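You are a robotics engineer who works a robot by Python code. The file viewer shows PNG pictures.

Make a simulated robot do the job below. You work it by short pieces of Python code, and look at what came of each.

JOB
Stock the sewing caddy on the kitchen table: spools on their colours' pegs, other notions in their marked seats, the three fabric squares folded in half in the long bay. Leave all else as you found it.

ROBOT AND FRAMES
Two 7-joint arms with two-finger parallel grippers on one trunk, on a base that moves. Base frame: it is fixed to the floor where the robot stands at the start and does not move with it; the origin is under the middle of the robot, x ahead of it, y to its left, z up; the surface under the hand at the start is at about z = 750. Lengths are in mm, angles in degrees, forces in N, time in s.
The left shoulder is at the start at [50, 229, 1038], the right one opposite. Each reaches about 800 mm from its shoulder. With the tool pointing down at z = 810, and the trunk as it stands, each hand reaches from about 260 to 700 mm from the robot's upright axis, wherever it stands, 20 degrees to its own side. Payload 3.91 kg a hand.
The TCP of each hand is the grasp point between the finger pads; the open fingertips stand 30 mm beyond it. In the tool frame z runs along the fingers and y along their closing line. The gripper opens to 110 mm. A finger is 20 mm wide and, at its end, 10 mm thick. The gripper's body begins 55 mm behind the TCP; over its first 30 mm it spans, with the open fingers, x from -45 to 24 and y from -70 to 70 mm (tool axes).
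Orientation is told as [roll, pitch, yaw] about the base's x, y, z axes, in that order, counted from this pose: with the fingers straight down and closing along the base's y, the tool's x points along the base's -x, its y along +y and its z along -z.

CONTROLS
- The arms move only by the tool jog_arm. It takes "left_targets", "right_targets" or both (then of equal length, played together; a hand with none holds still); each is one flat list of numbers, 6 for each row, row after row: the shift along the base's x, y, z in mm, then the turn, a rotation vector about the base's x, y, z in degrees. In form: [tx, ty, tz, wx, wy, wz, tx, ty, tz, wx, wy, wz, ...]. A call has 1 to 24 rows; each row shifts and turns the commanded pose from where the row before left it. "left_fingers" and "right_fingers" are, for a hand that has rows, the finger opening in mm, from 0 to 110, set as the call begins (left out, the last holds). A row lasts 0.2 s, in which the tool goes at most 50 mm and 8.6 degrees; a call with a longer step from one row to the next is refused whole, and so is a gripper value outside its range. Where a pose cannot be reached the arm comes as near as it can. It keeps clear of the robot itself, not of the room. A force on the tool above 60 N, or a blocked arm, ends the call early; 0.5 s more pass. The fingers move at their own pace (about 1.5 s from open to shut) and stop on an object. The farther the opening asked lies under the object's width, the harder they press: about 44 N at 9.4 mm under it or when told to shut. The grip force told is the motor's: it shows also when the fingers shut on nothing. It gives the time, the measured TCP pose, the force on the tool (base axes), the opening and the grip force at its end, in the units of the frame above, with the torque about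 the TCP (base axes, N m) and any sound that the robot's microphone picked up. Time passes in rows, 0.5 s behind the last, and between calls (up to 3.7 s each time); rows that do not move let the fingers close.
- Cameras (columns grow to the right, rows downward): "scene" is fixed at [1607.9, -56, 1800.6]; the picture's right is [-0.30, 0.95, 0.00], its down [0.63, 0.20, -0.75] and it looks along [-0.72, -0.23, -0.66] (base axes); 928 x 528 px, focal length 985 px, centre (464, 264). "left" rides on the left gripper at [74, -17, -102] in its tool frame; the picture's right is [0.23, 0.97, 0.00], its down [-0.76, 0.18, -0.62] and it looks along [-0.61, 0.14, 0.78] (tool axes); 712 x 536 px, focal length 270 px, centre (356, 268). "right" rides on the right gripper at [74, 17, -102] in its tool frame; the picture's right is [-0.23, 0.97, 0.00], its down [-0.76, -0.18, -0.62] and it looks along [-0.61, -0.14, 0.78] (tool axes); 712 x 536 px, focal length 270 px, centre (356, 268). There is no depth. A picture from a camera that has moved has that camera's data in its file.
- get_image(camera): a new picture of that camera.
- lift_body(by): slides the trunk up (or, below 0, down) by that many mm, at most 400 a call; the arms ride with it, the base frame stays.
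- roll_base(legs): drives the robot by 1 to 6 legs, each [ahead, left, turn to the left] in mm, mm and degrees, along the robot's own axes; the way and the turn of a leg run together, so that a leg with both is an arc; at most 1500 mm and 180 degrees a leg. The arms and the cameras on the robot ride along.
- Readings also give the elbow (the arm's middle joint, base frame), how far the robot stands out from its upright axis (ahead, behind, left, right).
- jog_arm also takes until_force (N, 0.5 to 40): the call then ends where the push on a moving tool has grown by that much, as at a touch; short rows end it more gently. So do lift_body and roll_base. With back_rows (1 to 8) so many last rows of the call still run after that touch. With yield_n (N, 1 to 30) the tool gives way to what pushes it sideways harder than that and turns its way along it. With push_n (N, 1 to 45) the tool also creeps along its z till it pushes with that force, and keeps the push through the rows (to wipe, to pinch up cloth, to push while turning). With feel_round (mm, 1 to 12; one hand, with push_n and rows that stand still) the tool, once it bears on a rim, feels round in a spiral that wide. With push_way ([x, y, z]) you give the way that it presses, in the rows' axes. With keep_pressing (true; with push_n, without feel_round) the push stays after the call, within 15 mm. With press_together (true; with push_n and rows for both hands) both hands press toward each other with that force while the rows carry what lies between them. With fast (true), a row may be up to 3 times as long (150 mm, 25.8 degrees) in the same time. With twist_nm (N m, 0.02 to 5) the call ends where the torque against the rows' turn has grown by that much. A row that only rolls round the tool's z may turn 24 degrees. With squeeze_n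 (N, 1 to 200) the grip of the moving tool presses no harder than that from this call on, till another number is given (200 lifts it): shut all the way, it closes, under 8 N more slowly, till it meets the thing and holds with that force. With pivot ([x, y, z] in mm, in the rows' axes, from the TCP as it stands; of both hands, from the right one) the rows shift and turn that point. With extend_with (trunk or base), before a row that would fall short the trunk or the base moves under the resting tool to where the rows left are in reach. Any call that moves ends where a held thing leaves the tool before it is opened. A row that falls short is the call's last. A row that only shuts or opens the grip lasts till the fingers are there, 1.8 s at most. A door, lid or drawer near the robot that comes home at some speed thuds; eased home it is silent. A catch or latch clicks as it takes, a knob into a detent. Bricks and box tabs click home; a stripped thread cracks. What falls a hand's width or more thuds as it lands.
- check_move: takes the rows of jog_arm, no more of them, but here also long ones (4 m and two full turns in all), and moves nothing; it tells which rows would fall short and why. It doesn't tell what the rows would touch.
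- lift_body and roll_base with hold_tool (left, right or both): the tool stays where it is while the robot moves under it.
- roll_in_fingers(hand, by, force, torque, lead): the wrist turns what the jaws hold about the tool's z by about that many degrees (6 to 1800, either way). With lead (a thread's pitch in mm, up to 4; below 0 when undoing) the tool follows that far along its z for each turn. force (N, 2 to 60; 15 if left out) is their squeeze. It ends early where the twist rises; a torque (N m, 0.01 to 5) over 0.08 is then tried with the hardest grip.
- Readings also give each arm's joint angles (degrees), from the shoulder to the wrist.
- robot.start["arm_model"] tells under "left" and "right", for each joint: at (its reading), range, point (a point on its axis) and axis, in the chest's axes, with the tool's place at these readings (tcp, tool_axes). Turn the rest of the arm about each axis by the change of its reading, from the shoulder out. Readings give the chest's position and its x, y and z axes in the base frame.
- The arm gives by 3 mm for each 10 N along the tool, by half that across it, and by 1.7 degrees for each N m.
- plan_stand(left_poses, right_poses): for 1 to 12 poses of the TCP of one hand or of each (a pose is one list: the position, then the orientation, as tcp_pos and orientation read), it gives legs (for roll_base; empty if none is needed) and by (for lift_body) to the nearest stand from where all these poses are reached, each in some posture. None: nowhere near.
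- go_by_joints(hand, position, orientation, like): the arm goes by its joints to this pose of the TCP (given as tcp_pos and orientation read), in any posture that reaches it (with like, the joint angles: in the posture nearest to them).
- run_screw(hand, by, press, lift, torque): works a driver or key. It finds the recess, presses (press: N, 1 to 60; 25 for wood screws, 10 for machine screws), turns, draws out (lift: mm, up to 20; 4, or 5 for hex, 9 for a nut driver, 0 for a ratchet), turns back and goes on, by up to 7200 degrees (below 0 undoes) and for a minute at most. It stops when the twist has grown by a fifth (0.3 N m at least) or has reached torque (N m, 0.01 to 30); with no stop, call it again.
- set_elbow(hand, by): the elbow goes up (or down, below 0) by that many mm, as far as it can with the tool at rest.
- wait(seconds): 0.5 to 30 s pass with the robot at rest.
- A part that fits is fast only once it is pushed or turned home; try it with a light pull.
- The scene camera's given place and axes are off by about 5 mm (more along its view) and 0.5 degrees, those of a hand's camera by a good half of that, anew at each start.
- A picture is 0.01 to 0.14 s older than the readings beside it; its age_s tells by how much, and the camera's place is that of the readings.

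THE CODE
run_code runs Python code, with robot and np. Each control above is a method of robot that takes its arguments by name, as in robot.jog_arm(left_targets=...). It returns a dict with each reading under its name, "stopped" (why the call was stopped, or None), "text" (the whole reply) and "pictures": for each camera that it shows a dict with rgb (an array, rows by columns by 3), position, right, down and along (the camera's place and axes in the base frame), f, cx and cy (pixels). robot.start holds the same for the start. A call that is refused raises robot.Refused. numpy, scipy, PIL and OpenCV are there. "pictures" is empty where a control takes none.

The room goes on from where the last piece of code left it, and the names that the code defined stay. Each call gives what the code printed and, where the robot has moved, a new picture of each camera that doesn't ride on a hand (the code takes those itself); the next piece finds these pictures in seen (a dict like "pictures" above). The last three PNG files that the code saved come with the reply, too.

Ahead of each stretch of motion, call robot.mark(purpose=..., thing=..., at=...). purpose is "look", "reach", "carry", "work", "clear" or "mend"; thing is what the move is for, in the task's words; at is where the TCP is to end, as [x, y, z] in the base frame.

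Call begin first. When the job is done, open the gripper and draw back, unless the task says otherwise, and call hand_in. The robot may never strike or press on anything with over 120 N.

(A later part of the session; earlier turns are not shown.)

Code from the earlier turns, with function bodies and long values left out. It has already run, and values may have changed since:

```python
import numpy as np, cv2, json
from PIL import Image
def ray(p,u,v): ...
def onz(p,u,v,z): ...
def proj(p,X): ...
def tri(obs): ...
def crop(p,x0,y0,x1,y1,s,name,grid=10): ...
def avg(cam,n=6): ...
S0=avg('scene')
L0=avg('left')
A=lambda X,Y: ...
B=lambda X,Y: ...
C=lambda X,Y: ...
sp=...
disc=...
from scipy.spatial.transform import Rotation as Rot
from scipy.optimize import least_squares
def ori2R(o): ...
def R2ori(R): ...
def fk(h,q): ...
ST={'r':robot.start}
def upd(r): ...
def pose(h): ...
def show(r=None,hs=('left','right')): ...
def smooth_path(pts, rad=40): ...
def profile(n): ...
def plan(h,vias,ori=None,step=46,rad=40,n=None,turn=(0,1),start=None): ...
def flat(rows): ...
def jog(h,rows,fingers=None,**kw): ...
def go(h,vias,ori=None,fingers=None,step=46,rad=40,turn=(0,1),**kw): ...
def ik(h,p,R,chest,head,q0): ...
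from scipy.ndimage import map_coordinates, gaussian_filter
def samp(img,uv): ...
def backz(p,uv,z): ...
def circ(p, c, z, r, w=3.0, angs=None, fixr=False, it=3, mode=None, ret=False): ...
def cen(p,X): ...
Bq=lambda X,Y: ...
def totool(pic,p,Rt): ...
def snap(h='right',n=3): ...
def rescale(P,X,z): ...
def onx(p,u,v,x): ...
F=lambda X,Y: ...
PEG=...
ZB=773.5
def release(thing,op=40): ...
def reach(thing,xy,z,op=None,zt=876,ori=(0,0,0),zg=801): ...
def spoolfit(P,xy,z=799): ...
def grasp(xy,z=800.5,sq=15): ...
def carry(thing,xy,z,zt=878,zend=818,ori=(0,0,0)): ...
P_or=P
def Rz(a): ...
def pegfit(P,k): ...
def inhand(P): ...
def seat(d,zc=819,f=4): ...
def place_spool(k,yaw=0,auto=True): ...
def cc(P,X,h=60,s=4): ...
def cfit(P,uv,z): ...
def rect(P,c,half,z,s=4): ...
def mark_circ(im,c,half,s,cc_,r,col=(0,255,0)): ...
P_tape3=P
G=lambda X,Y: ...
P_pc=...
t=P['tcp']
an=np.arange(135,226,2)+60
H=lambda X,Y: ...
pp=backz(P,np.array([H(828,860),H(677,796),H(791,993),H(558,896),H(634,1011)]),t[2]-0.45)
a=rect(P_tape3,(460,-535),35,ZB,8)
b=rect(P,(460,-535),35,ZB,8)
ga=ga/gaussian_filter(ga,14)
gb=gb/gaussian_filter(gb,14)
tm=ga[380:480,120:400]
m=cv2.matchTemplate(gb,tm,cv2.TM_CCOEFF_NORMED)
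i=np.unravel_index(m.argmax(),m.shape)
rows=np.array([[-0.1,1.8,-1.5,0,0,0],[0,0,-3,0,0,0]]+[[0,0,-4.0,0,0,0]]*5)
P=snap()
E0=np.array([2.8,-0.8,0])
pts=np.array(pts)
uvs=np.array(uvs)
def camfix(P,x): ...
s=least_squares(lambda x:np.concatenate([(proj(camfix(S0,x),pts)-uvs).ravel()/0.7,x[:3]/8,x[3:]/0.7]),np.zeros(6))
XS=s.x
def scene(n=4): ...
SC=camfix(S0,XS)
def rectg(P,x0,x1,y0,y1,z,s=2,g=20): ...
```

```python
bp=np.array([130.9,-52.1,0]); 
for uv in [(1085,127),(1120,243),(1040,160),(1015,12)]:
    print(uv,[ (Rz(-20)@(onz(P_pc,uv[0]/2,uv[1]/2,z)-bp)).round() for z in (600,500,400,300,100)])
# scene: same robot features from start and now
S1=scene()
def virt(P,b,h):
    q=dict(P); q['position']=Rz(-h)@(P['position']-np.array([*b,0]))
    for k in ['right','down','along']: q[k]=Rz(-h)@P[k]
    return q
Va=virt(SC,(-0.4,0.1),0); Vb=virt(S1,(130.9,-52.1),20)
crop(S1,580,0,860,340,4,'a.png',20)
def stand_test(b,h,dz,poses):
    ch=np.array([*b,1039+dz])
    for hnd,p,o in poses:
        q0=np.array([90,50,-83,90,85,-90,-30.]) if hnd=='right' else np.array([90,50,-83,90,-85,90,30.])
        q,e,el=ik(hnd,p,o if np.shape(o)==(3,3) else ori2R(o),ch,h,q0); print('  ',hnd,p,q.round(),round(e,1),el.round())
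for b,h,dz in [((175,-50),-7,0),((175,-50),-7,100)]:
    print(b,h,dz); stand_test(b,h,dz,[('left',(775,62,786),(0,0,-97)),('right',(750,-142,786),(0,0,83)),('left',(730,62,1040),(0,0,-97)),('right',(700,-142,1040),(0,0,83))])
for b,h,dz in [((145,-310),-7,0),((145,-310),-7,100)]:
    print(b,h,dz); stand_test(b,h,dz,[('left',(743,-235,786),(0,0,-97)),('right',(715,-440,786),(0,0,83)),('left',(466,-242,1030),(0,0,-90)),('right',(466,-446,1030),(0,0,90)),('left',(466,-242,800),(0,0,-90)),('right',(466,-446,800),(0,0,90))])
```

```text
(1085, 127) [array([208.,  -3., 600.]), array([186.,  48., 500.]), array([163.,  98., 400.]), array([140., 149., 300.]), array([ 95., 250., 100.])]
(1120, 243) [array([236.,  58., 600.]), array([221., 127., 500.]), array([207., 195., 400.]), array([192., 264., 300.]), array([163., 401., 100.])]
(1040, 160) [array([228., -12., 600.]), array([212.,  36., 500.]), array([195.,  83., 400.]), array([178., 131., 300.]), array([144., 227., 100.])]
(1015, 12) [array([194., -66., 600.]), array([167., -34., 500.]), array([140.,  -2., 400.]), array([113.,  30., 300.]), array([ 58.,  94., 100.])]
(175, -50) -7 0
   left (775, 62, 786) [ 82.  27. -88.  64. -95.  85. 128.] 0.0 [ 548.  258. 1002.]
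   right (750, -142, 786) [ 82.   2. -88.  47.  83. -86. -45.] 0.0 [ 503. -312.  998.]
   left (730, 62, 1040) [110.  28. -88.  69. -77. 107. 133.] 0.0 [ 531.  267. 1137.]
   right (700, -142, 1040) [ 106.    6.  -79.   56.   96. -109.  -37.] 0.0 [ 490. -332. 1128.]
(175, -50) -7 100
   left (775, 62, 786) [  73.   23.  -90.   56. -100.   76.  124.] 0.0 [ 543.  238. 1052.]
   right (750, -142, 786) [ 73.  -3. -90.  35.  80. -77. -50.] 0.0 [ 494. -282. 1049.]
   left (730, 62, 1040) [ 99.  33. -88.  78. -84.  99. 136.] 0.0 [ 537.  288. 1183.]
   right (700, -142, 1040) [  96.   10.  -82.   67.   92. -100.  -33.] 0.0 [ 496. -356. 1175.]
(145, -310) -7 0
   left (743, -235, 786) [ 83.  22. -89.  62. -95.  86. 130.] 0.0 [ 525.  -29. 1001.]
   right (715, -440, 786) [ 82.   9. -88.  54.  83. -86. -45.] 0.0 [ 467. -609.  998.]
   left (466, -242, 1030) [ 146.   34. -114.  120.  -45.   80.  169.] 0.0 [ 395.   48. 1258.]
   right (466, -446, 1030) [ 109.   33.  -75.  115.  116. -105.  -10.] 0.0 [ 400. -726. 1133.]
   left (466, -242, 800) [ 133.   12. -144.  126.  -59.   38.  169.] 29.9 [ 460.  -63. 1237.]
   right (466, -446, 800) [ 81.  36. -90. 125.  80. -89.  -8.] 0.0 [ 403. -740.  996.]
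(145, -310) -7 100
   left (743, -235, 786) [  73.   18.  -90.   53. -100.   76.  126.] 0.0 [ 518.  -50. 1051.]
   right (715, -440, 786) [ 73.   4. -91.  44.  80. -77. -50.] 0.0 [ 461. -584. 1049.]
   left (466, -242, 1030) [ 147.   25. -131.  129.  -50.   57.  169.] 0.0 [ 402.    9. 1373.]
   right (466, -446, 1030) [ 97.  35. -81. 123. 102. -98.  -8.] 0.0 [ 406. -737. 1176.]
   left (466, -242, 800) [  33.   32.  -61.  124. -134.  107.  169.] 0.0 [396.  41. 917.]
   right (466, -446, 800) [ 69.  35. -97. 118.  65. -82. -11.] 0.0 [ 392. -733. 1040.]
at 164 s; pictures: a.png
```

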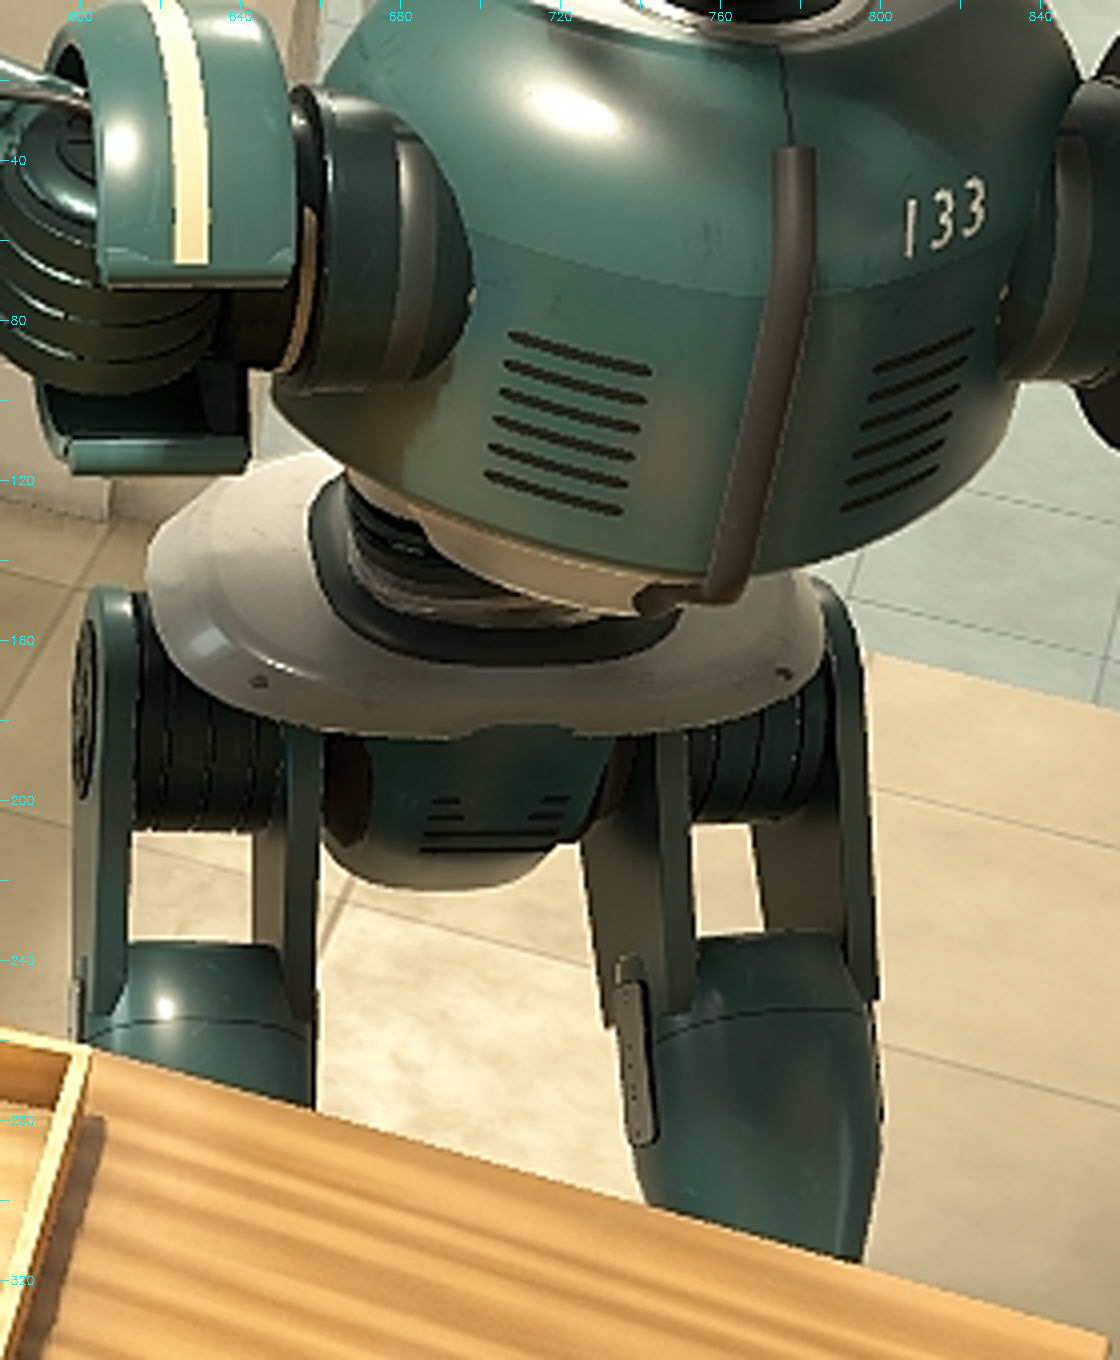

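```python
def plan2(vl,vr,ol=None,orr=None,step=46,rad=40,turn=(0,1),n=None):
    a=plan('left',vl,ol,step,rad,turn=turn); b=plan('right',vr,orr,step,rad,turn=turn); n=n or max(len(a),len(b))
    return plan('left',vl,ol,step,rad,n=n,turn=turn),plan('right',vr,orr,step,rad,n=n,turn=turn)
def jog2(a,b,fingers=None,**kw):
    k=dict(left_targets=flat(a),right_targets=flat(b))
    if fingers is not None: k.update(left_fingers=fingers,right_fingers=fingers)
    return upd(robot.jog_arm(**k,**kw))
def chk2(a,b): return robot.check_move(left_targets=flat(a),right_targets=flat(b))['text']
release('pincushion',61)
r=upd(robot.lift_body(by=80)); show(hs=['right'])
def drive_to(x,y,h,**kw):
    bx,by,bh=ST['r']['robot x, y, heading']; d=Rz(-bh)@np.array([x-bx,y-by,0]); dh=h-bh
    if abs(dh)<0.8: legs=[[d[0],d[1],0]]
    else:
        # one arc: invert the constant-twist motion
        a=np.radians(dh); V=np.array([[np.sin(a)/a,-(1-np.cos(a))/a],[(1-np.cos(a))/a,np.sin(a)/a]]); v=np.linalg.solve(V,d[:2]); legs=[[v[0],v[1],dh]]
    legs=[[float(x) for x in l] for l in legs]; print('legs',legs)
    return upd(robot.roll_base(legs=legs,**kw))
robot.mark(purpose='reach',thing='orange fabric square, near corners',at=[747,-142,786])
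r=drive_to(165,-60,-2); show()
a,b=plan2([(760,70,900),(774,61,828)],[(700,-195,890),(747,-142,828)],[0,0,82.5],[0,0,82.5]); print(len(a),chk2(a,b))
```

```text
t 166.1 stopped None base [130.2, -51.3, 20.0] chest [130.8, -52.2, 1119.3]
  right [481.5, -532.2, 885.2] [0.0, -0.3, 60.1] F [-0.3, -0.6, -0.3] open 60.7 grip 0.1 q [79.5, 126.4, -94.3, 114.5, 90.6, -75.7, -52.3] elb [190.0, -551.9, 1149.1]
legs [[33.21423768628202, -14.123409963972854, -22.0]]
t 167.8 stopped None base [165.0, -60.1, -2.3] chest [165.8, -60.8, 1119.7]
  left [556.1, 215.0, 1039.9] [0.1, 0.1, -2.1] F [0.3, 0.3, -0.3] open 109.9 grip 0.0 q [98.8, 66.6, -78.6, 116.9, -77.7, 105.7, -127.6] elb [373.1, 437.1, 1145.0]
  right [310.1, -637.4, 885.7] [0.0, -0.3, 38.0] F [-0.5, -0.3, -0.4] open 60.7 grip 0.0 q [79.5, 126.4, -94.2, 114.5, 90.7, -75.7, -52.4] elb [32.1, -546.9, 1149.1]
17 every row is in reach
at 168 s; pictures: scene
```

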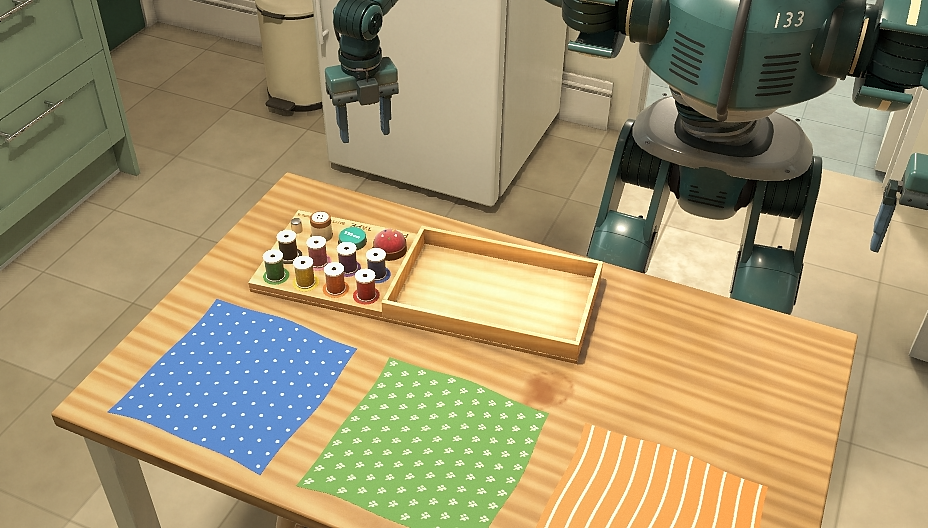

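```python
r=jog2(a,b,fingers=34); show()
PL=snap('left'); PR=snap('right')
Image.fromarray(np.hstack([PL['rgb'],PR['rgb']])).save('a.png')
Image.fromarray(np.hstack([rectg(PL,700,860,-20,120,756,4),rectg(PR,680,840,-230,-90,757,4)])).save('b.png')
```

```text
t 171.7 stopped None base [165.1, -60.2, -2.3] chest [166.0, -61.0, 1118.9]
  left [774.1, 60.2, 828.0] [0.3, -0.1, 82.3] F [0.3, 0.7, 0.2] open 33.8 grip 0.1 q [79.2, 15.9, -89.0, 50.0, -96.7, 82.2, -61.1] elb [525.0, 221.0, 1063.0]
  right [747.8, -143.4, 827.5] [0.0, 0.0, 82.4] F [-0.5, -0.6, -0.3] open 34.3 grip 0.1 q [78.7, 7.5, -88.7, 50.3, 81.4, -82.7, -41.3] elb [511.1, -324.0, 1059.2]
  > left joints allow a turn about the tool's z of: [110.0, -230.0]
  > right joints allow a turn about the tool's z of: [210.0, -130.0]
at 172 s; pictures: scene, a.png, b.png
```

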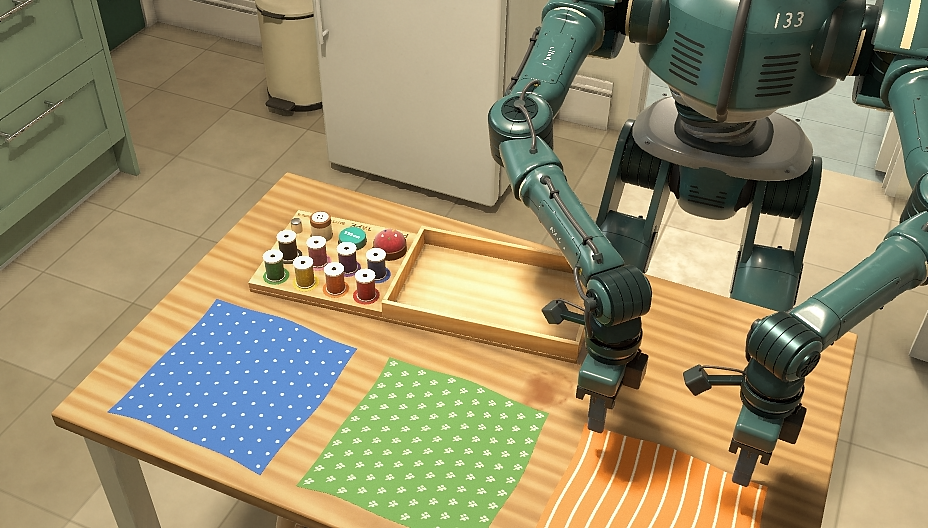

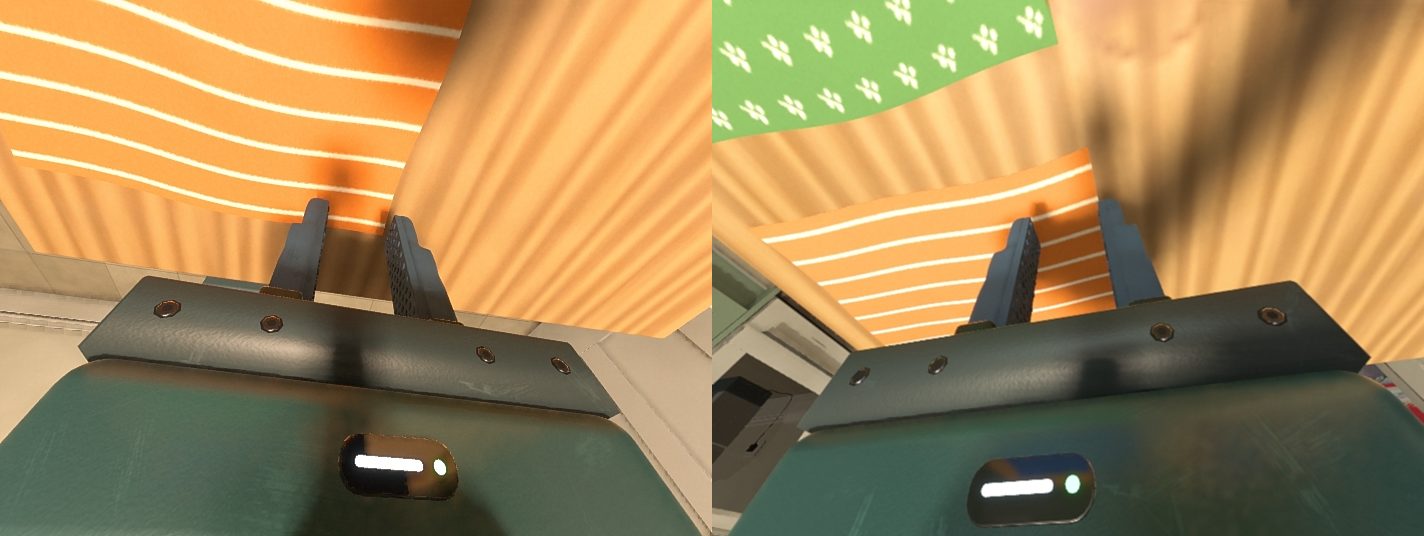

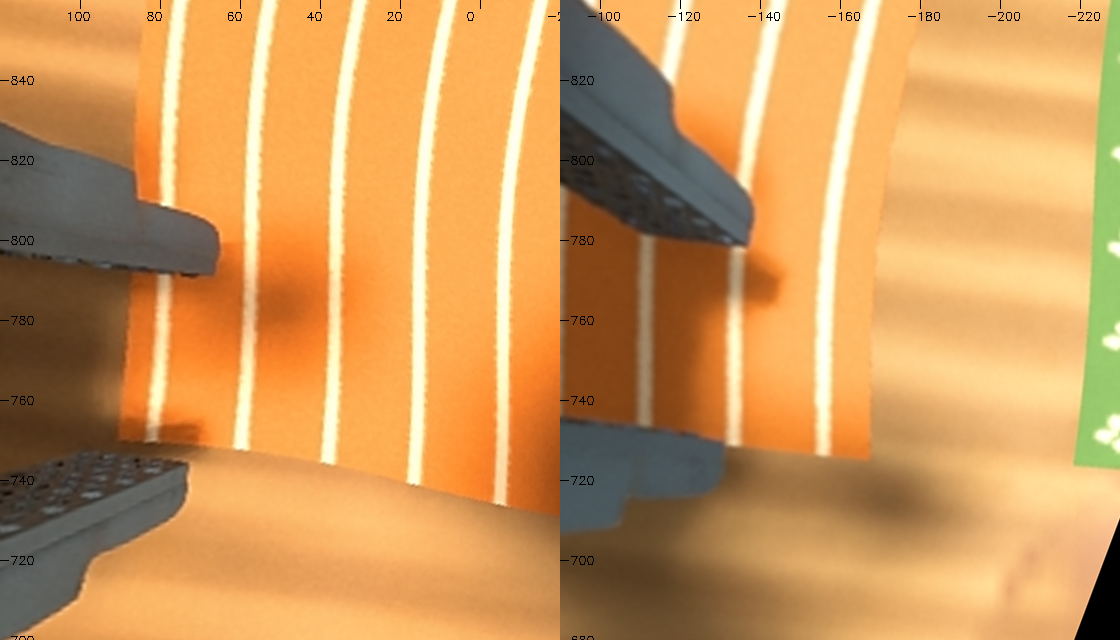

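```python
crop(PL,280,180,450,300,7,'a.png')
TL=totool(PL,PL['tcp'],PL['R']); TR=totool(PR,PR['tcp'],PR['R'])
L0['tcp']=np.array(robot.start['left_tcp_pos']); L0['R']=ori2R(robot.start['left_orientation']); TL0=totool(L0,L0['tcp'],L0['R'])
for uv in [(507,372),(505,440),(921,459),(891,510)]: print(uv,onz(TL0,uv[0]/2,uv[1]/2,30))
def stripes(P,x,y0,y1,z):
    ys=np.arange(y0,y1,0.1); v=samp(P['rgb'].astype(float),proj(P,np.stack([x+0*ys,ys,z+0*ys],1)))[:,2]; m=v>190
    from scipy.ndimage import label; l,n=label(m); return np.array([ys[l==i].mean() for i in range(1,n+1)])
print(np.diff(stripes(PL,770,-20,95,756)),np.diff(stripes(PR,755,-170,-60,757)),np.diff(stripes(SC,770,-170,90,756)),np.diff(stripes(P_or,770,-30,90,757)))
```

```text
(507, 372) [ 11.27 -55.4   30.  ]
(505, 440) [ -8.54 -55.95  30.  ]
(921, 459) [12.02 57.67 30.  ]
(891, 510) [-6.23 57.05 30.  ]
[21.05 21.15] [22.25] [22.75 22.55 22.35 22.3  22.45 22.1  22.05 22.3  22.6  23.  ] [21.9  22.15 22.3  22.7 ]
at 172 s; pictures: a.png
```

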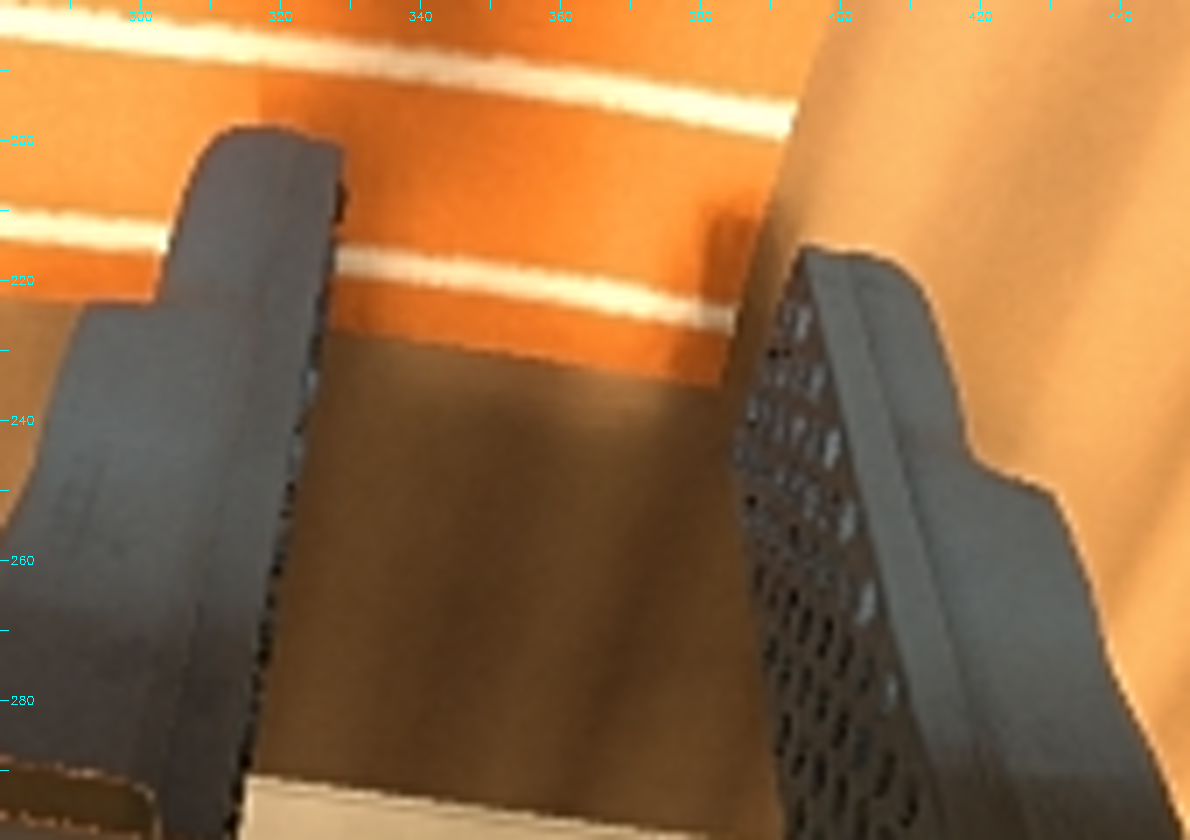

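```python
a,b=plan2([(769.5,71.5,788)],[(751,-144,790)],[0,0,82.5],[0,0,82.5],step=20)
r=jog2(a,b); show()
robot.mark(purpose='work',thing='orange fabric square: pinch up its near corners',at=[751,-144,782])
z=np.zeros((5,6)); r=jog2(z,z,push_n=5); show()
PL=snap('left'); PR=snap('right')
def both(name='a.png',box=(230,130,480,320),s=3):
    x0,y0,x1,y1=box
    Image.fromarray(np.hstack([cv2.resize(P['rgb'][y0:y1,x0:x1],None,fx=s,fy=s,interpolation=cv2.INTER_CUBIC) for P in (PL,PR)])).save(name)
both()
```

```text
t 172.7 stopped None base [165.1, -60.2, -2.3] chest [166.1, -61.0, 1120.0]
  left [769.6, 72.4, 787.8] [-0.4, 0.1, 82.8] F [0.4, 0.7, 0.0] open 33.8 grip 0.1 q [75.4, 17.2, -89.9, 50.0, -98.2, 77.4, -61.5] elb [519.0, 228.1, 1044.1]
  right [750.2, -143.6, 789.4] [-0.1, 0.0, 82.4] F [-0.7, -0.5, -0.4] open 34.3 grip 0.0 q [75.8, 5.0, -91.2, 44.6, 81.6, -78.2, -44.0] elb [508.0, -310.1, 1043.0]
  > left joints allow a turn about the tool's z of: [110.0, -230.0]
  > right joints allow a turn about the tool's z of: [220.0, -120.0]
t 174.0 stopped None base [165.1, -60.2, -2.3] chest [165.4, -61.2, 1120.0]
  left [769.1, 71.7, 777.6] [-0.4, 0.1, 82.8] F [0.5, 0.7, 0.8] open 33.8 grip 0.0 q [74.4, 16.5, -90.1, 48.5, -98.4, 76.4, -62.1] elb [519.0, 224.0, 1039.0]
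  right [750.4, -143.6, 783.4] [-0.3, 0.0, 82.4] F [-1.7, -0.9, 4.9] open 34.3 grip 0.0 q [75.1, 4.6, -91.2, 43.6, 81.1, -77.6, -44.4] elb [507.0, -308.0, 1039.9]
  > left joints allow a turn about the tool's z of: [110.0, -230.0]
  > right joints allow a turn about the tool's z of: [220.0, -120.0]
at 174 s; pictures: scene, a.png
```

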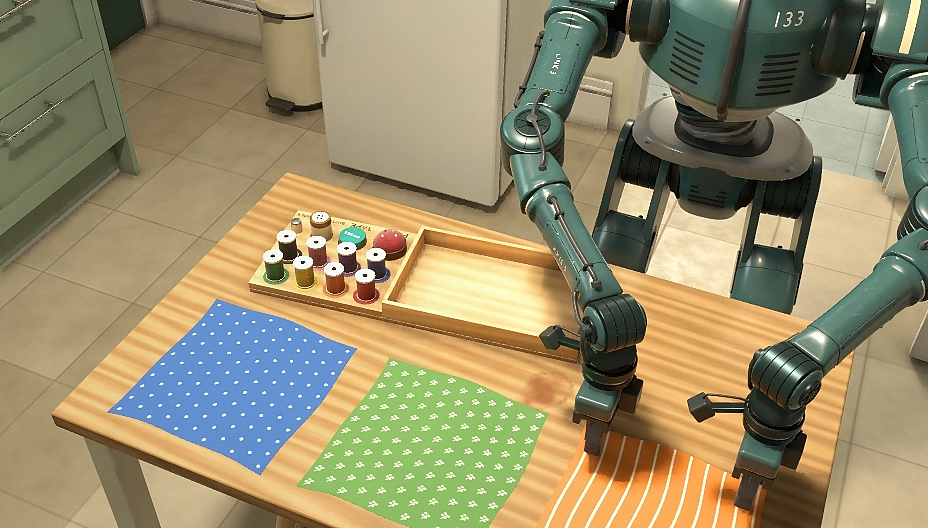

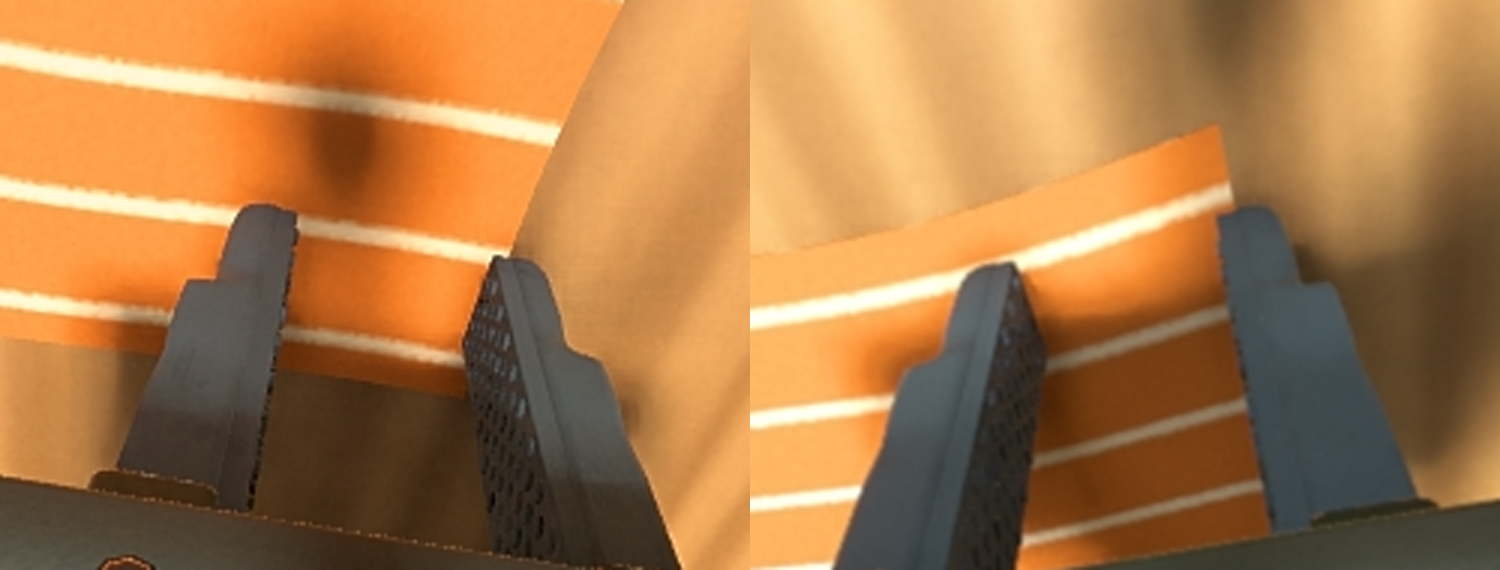

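```python
r=jog('left',np.zeros((3,6)),push_n=5); show(hs=['left'])
if r['left_ft_force'][2]>2.5:
    z=np.zeros((5,6)); r=jog2(z,z,fingers=0,push_n=5,squeeze_n=200); show()
PL=snap('left'); PR=snap('right'); both()
```

```text
t 175.0 stopped None base [165.1, -60.2, -2.3] chest [165.0, -61.2, 1120.0]
  left [769.3, 71.4, 777.4] [-0.3, 0.0, 82.8] F [0.4, 1.7, 4.6] open 33.8 grip 0.1 q [74.4, 16.2, -90.1, 47.9, -98.3, 76.5, -62.4] elb [519.0, 222.1, 1039.1]
  > left joints allow a turn about the tool's z of: [110.0, -230.0]
t 181.0 stopped None base [165.1, -60.2, -2.3] chest [165.3, -61.2, 1119.9]
  left [769.2, 71.0, 777.1] [-0.3, 0.1, 82.7] F [-1.0, -0.2, 5.2] open 0.0 grip 34.5 q [74.4, 16.2, -90.1, 48.1, -98.3, 76.4, -62.3] elb [518.9, 222.1, 1038.0]
  right [750.4, -143.0, 783.7] [-0.1, -0.2, 82.6] F [-0.2, 0.6, 4.2] open 8.2 grip 13.9 q [75.0, 4.5, -90.7, 43.3, 81.1, -77.7, -44.9] elb [507.0, -307.0, 1039.1]
  > left joints allow a turn about the tool's z of: [110.0, -230.0]
  > right joints allow a turn about the tool's z of: [220.0, -120.0]
at 181 s; pictures: scene, a.png
```

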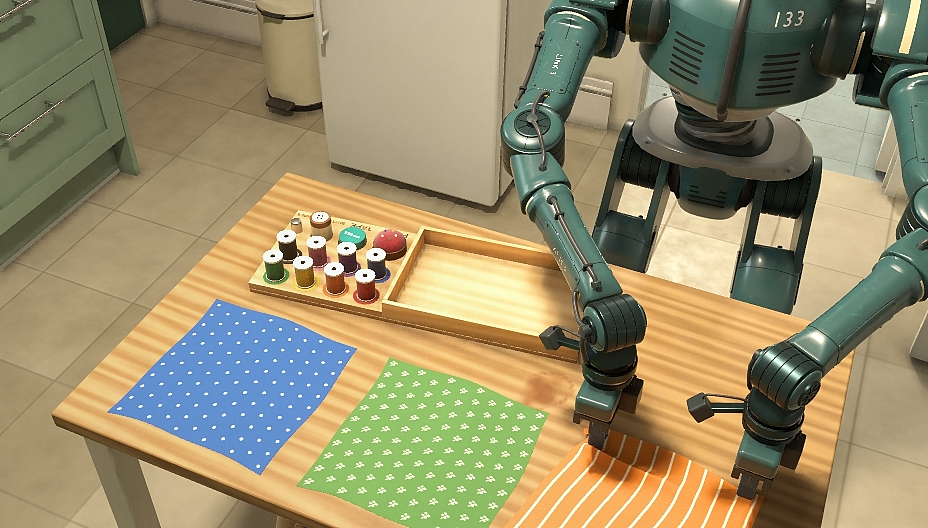

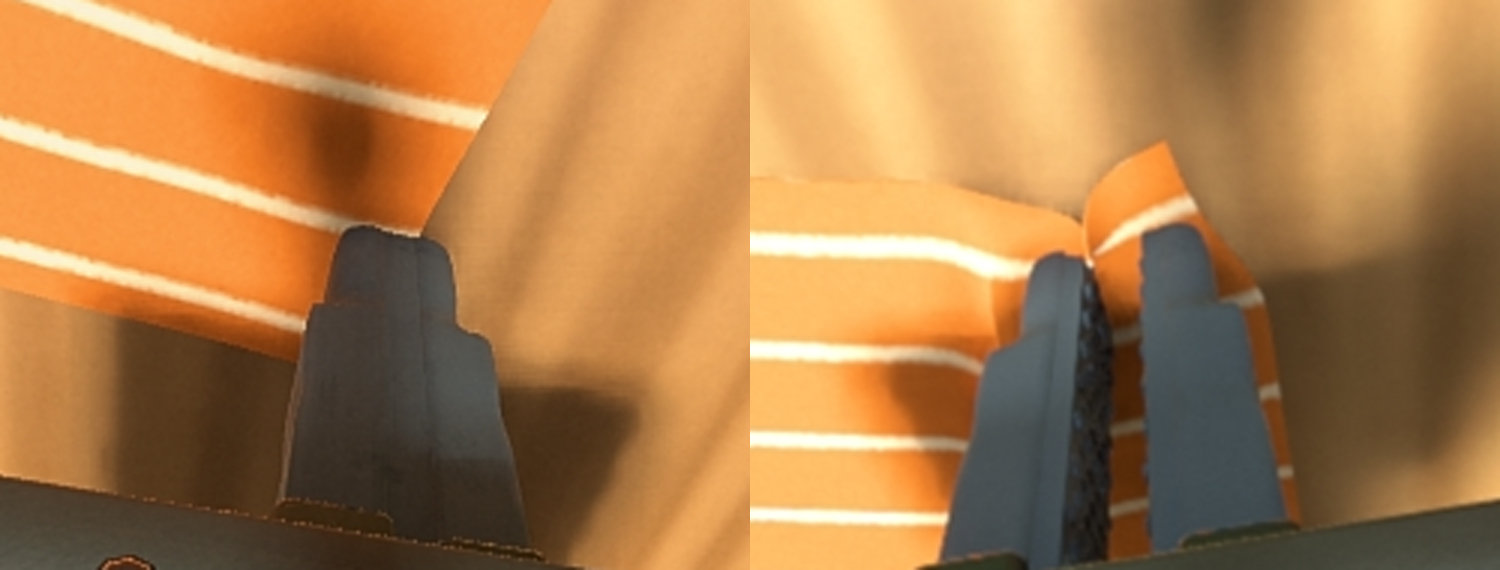

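```python
S=scene(); crop(S,490,380,800,528,5,'a.png',0)
Image.fromarray(np.hstack([PL['rgb'],PR['rgb']])).save('b.png')
Image.fromarray(np.hstack([rectg(PL,700,1020,-40,140,749,3),rectg(PR,700,1020,-260,-80,757,3)])).save('c.png')
print(ST['r']['text'])
```

```text
time_s: 181.0
left_tcp_pos: [769.2, 71.0, 777.1]
left_orientation: [-0.3, 0.1, 82.7]
left_ft_force: [-1.0, -0.2, 5.2]
left_mean force: [-0.96, -0.13, 5.13]
left_ft_torque: [-0.07, 0.09, 0.01]
left_opening: 0.0
left_gripper_force: 34.5
left_joint angles: [74.4, 16.2, -90.1, 48.1, -98.3, 76.4, -62.3]
left_elbow: [518.9, 222.1, 1038.0]
right_tcp_pos: [750.4, -143.0, 783.7]
right_orientation: [-0.1, -0.2, 82.6]
right_ft_force: [-0.2, 0.6, 4.2]
right_mean force: [-0.54, 0.28, 4.88]
right_ft_torque: [0.03, -0.12, 0.0]
right_opening: 8.2
right_gripper_force: 13.9
right_joint angles: [75.0, 4.5, -90.7, 43.3, 81.1, -77.7, -44.9]
right_elbow: [507.0, -307.0, 1039.1]
left joints allow a turn about the tool's z of: [110.0, -230.0]
right joints allow a turn about the tool's z of: [220.0, -120.0]
trunk travel left (down, up): [-340.0, 163.0]
robot x, y, heading: [165.1, -60.2, -2.3]
stands out: [660.0, 300.0, 360.0, 300.0]
chest position: [165.3, -61.2, 1119.9]
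chest axes: [[0.9993, -0.037, 0.0009], [0.037, 0.9993, 0.0001], [-0.001, 0.0, 1.0]]
at 181 s; pictures: a.png, b.png, c.png
```

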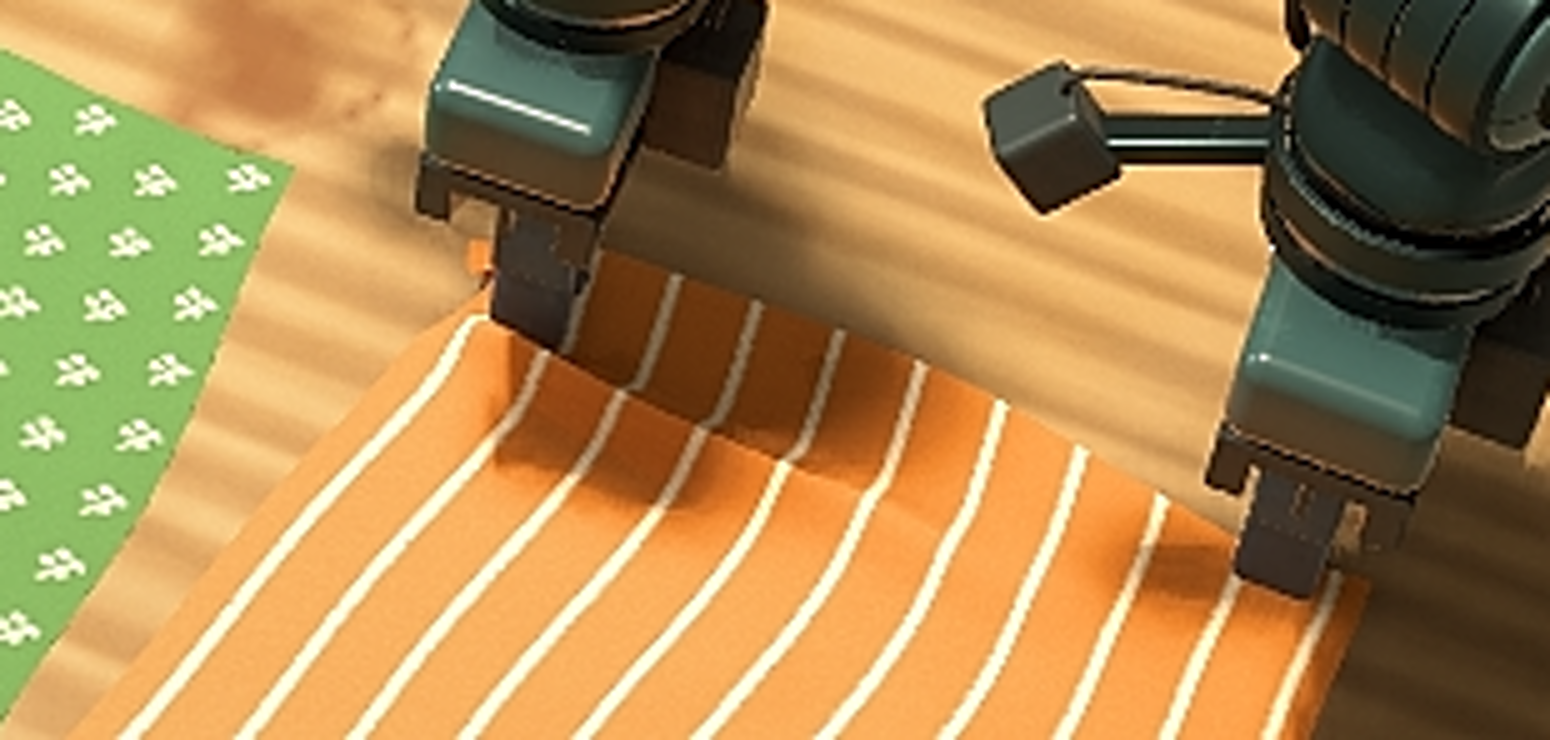

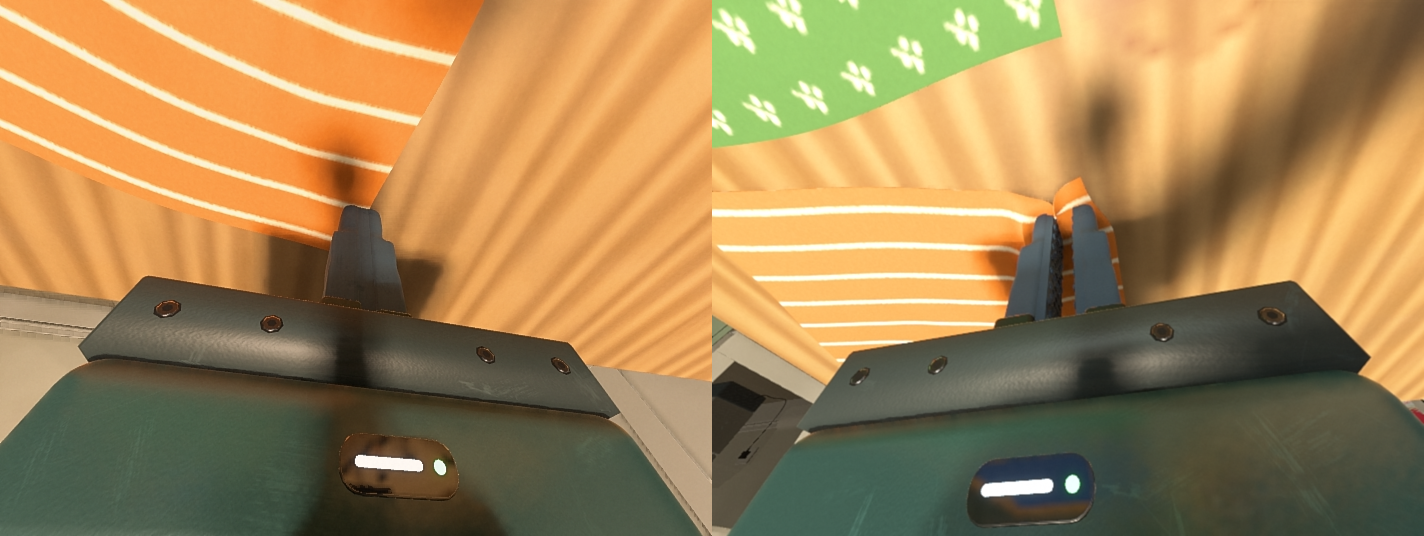

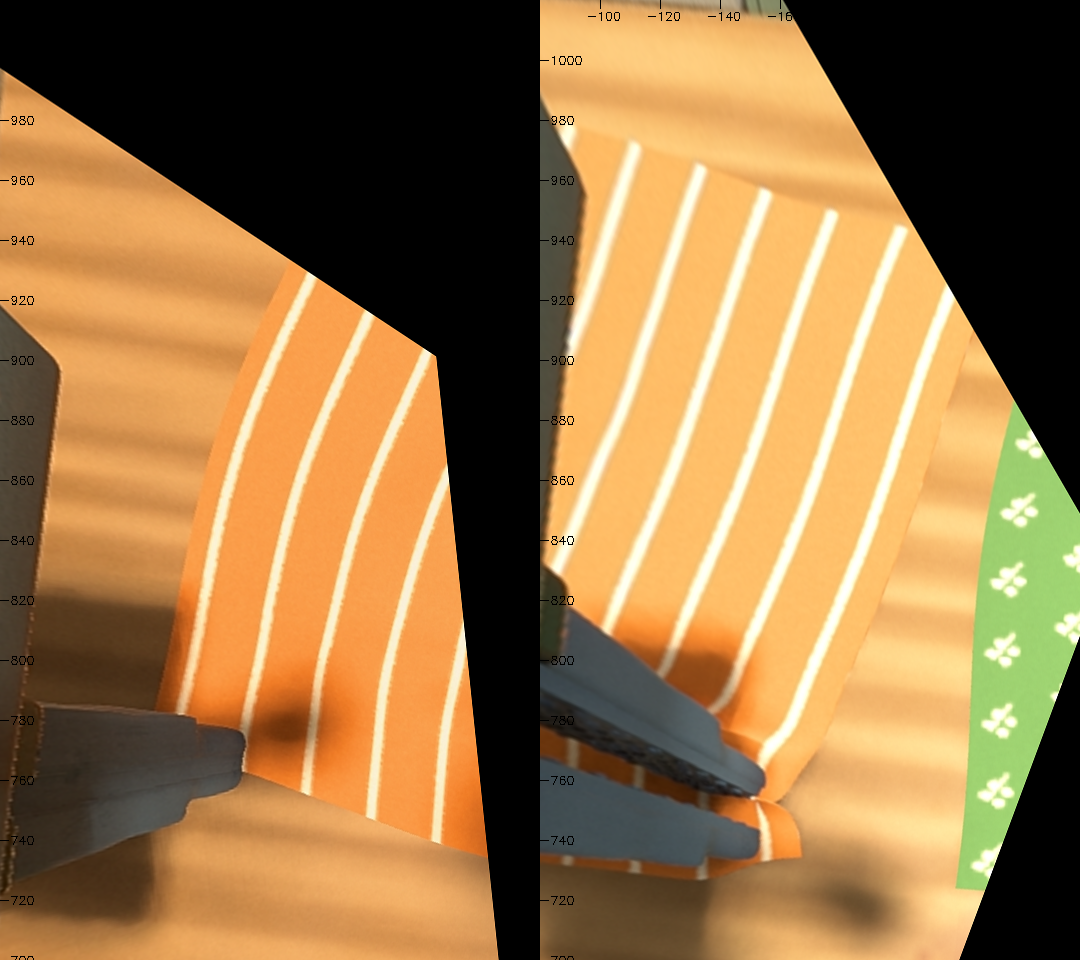

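```python
robot.mark(purpose='mend',thing='orange fabric square: pinch its left near corner anew',at=[798,62,777])
rows=plan('left',[(798,62,786)],[0,0,72]); print(robot.check_move(left_targets=flat(rows))['text'])
r=jog('left',[[0,0,12,0,0,0]])
r=go('left',[(798,62,789),(798,62,781)],[0,0,72],fingers=46,step=14,rad=5); show(hs=['left'])
r=jog('left',np.zeros((5,6)),push_n=7); show()
PL=snap('left'); PR=snap('right'); both()
```

```text
every row is in reach
t 182.7 stopped None base [165.1, -60.2, -2.3] chest [165.6, -60.9, 1120.0]
  left [797.5, 62.4, 780.8] [0.1, 0.0, 71.9] F [-0.1, 0.6, -0.2] open 46.3 grip 0.0 q [75.3, 5.9, -89.2, 28.0, -96.3, 76.9, -83.3] elb [525.0, 167.1, 1041.1]
  > left joints allow a turn about the tool's z of: [90.0, -250.0]
t 183.9 stopped None base [165.1, -60.2, -2.3] chest [165.1, -61.2, 1120.0]
  left [797.8, 62.3, 777.6] [0.1, -0.1, 71.9] F [1.5, 0.7, 7.1] open 46.3 grip 0.1 q [74.9, 4.9, -89.2, 26.0, -96.3, 76.5, -84.2] elb [525.1, 161.2, 1039.9]
  right [750.5, -143.2, 783.7] [-0.1, -0.1, 82.6] F [-1.0, -0.3, 4.6] open 8.2 grip 12.6 q [75.0, 4.4, -90.7, 43.1, 81.1, -77.7, -45.0] elb [507.0, -306.9, 1039.0]
  > left joints allow a turn about the tool's z of: [80.0, -250.0]
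at 184 s; pictures: scene, a.png
```

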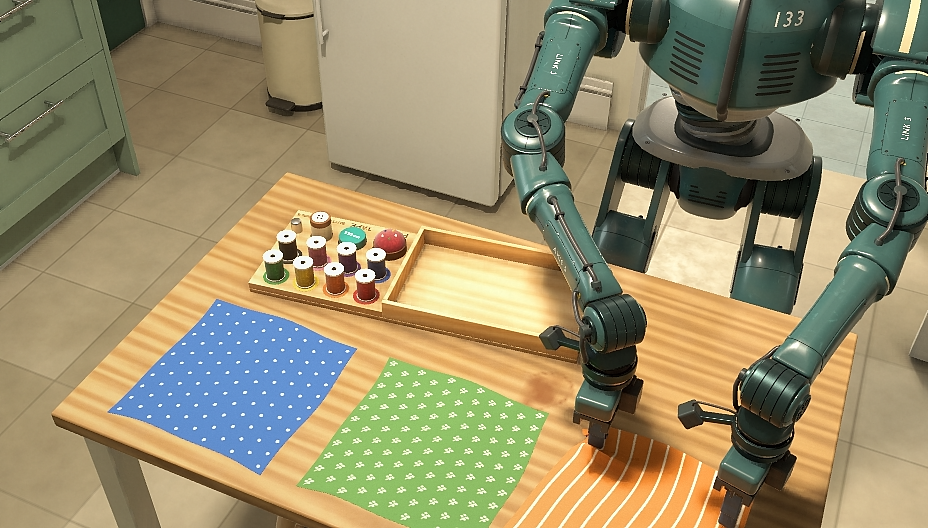

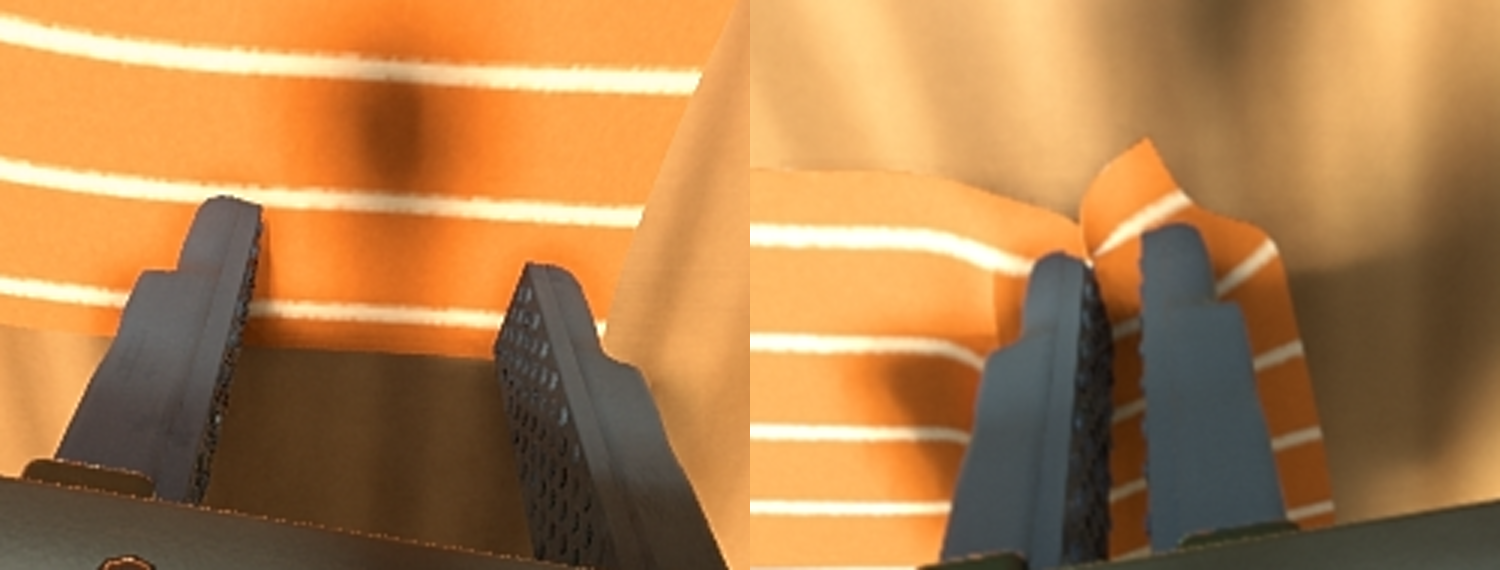

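```python
r=jog('left',np.zeros((4,6)),fingers=0,push_n=7); show()
PL=snap('left'); PR=snap('right'); both()
S=scene(); crop(S,490,380,800,528,5,'b.png',0)
```

```text
t 186.1 stopped None base [165.1, -60.2, -2.3] chest [165.1, -61.3, 1120.0]
  left [798.2, 61.8, 777.5] [0.0, 0.0, 71.8] F [0.5, 0.5, 6.5] open 1.9 grip 43.8 q [74.9, 4.7, -89.1, 25.7, -96.2, 76.4, -84.6] elb [524.1, 161.0, 1039.9]
  right [750.4, -143.2, 783.7] [-0.1, -0.1, 82.6] F [-1.0, -0.3, 4.2] open 8.2 grip 12.8 q [75.0, 4.4, -90.7, 43.1, 81.1, -77.7, -45.0] elb [507.0, -306.9, 1039.0]
  > left joints allow a turn about the tool's z of: [80.0, -250.0]
at 186 s; pictures: scene, a.png, b.png
```

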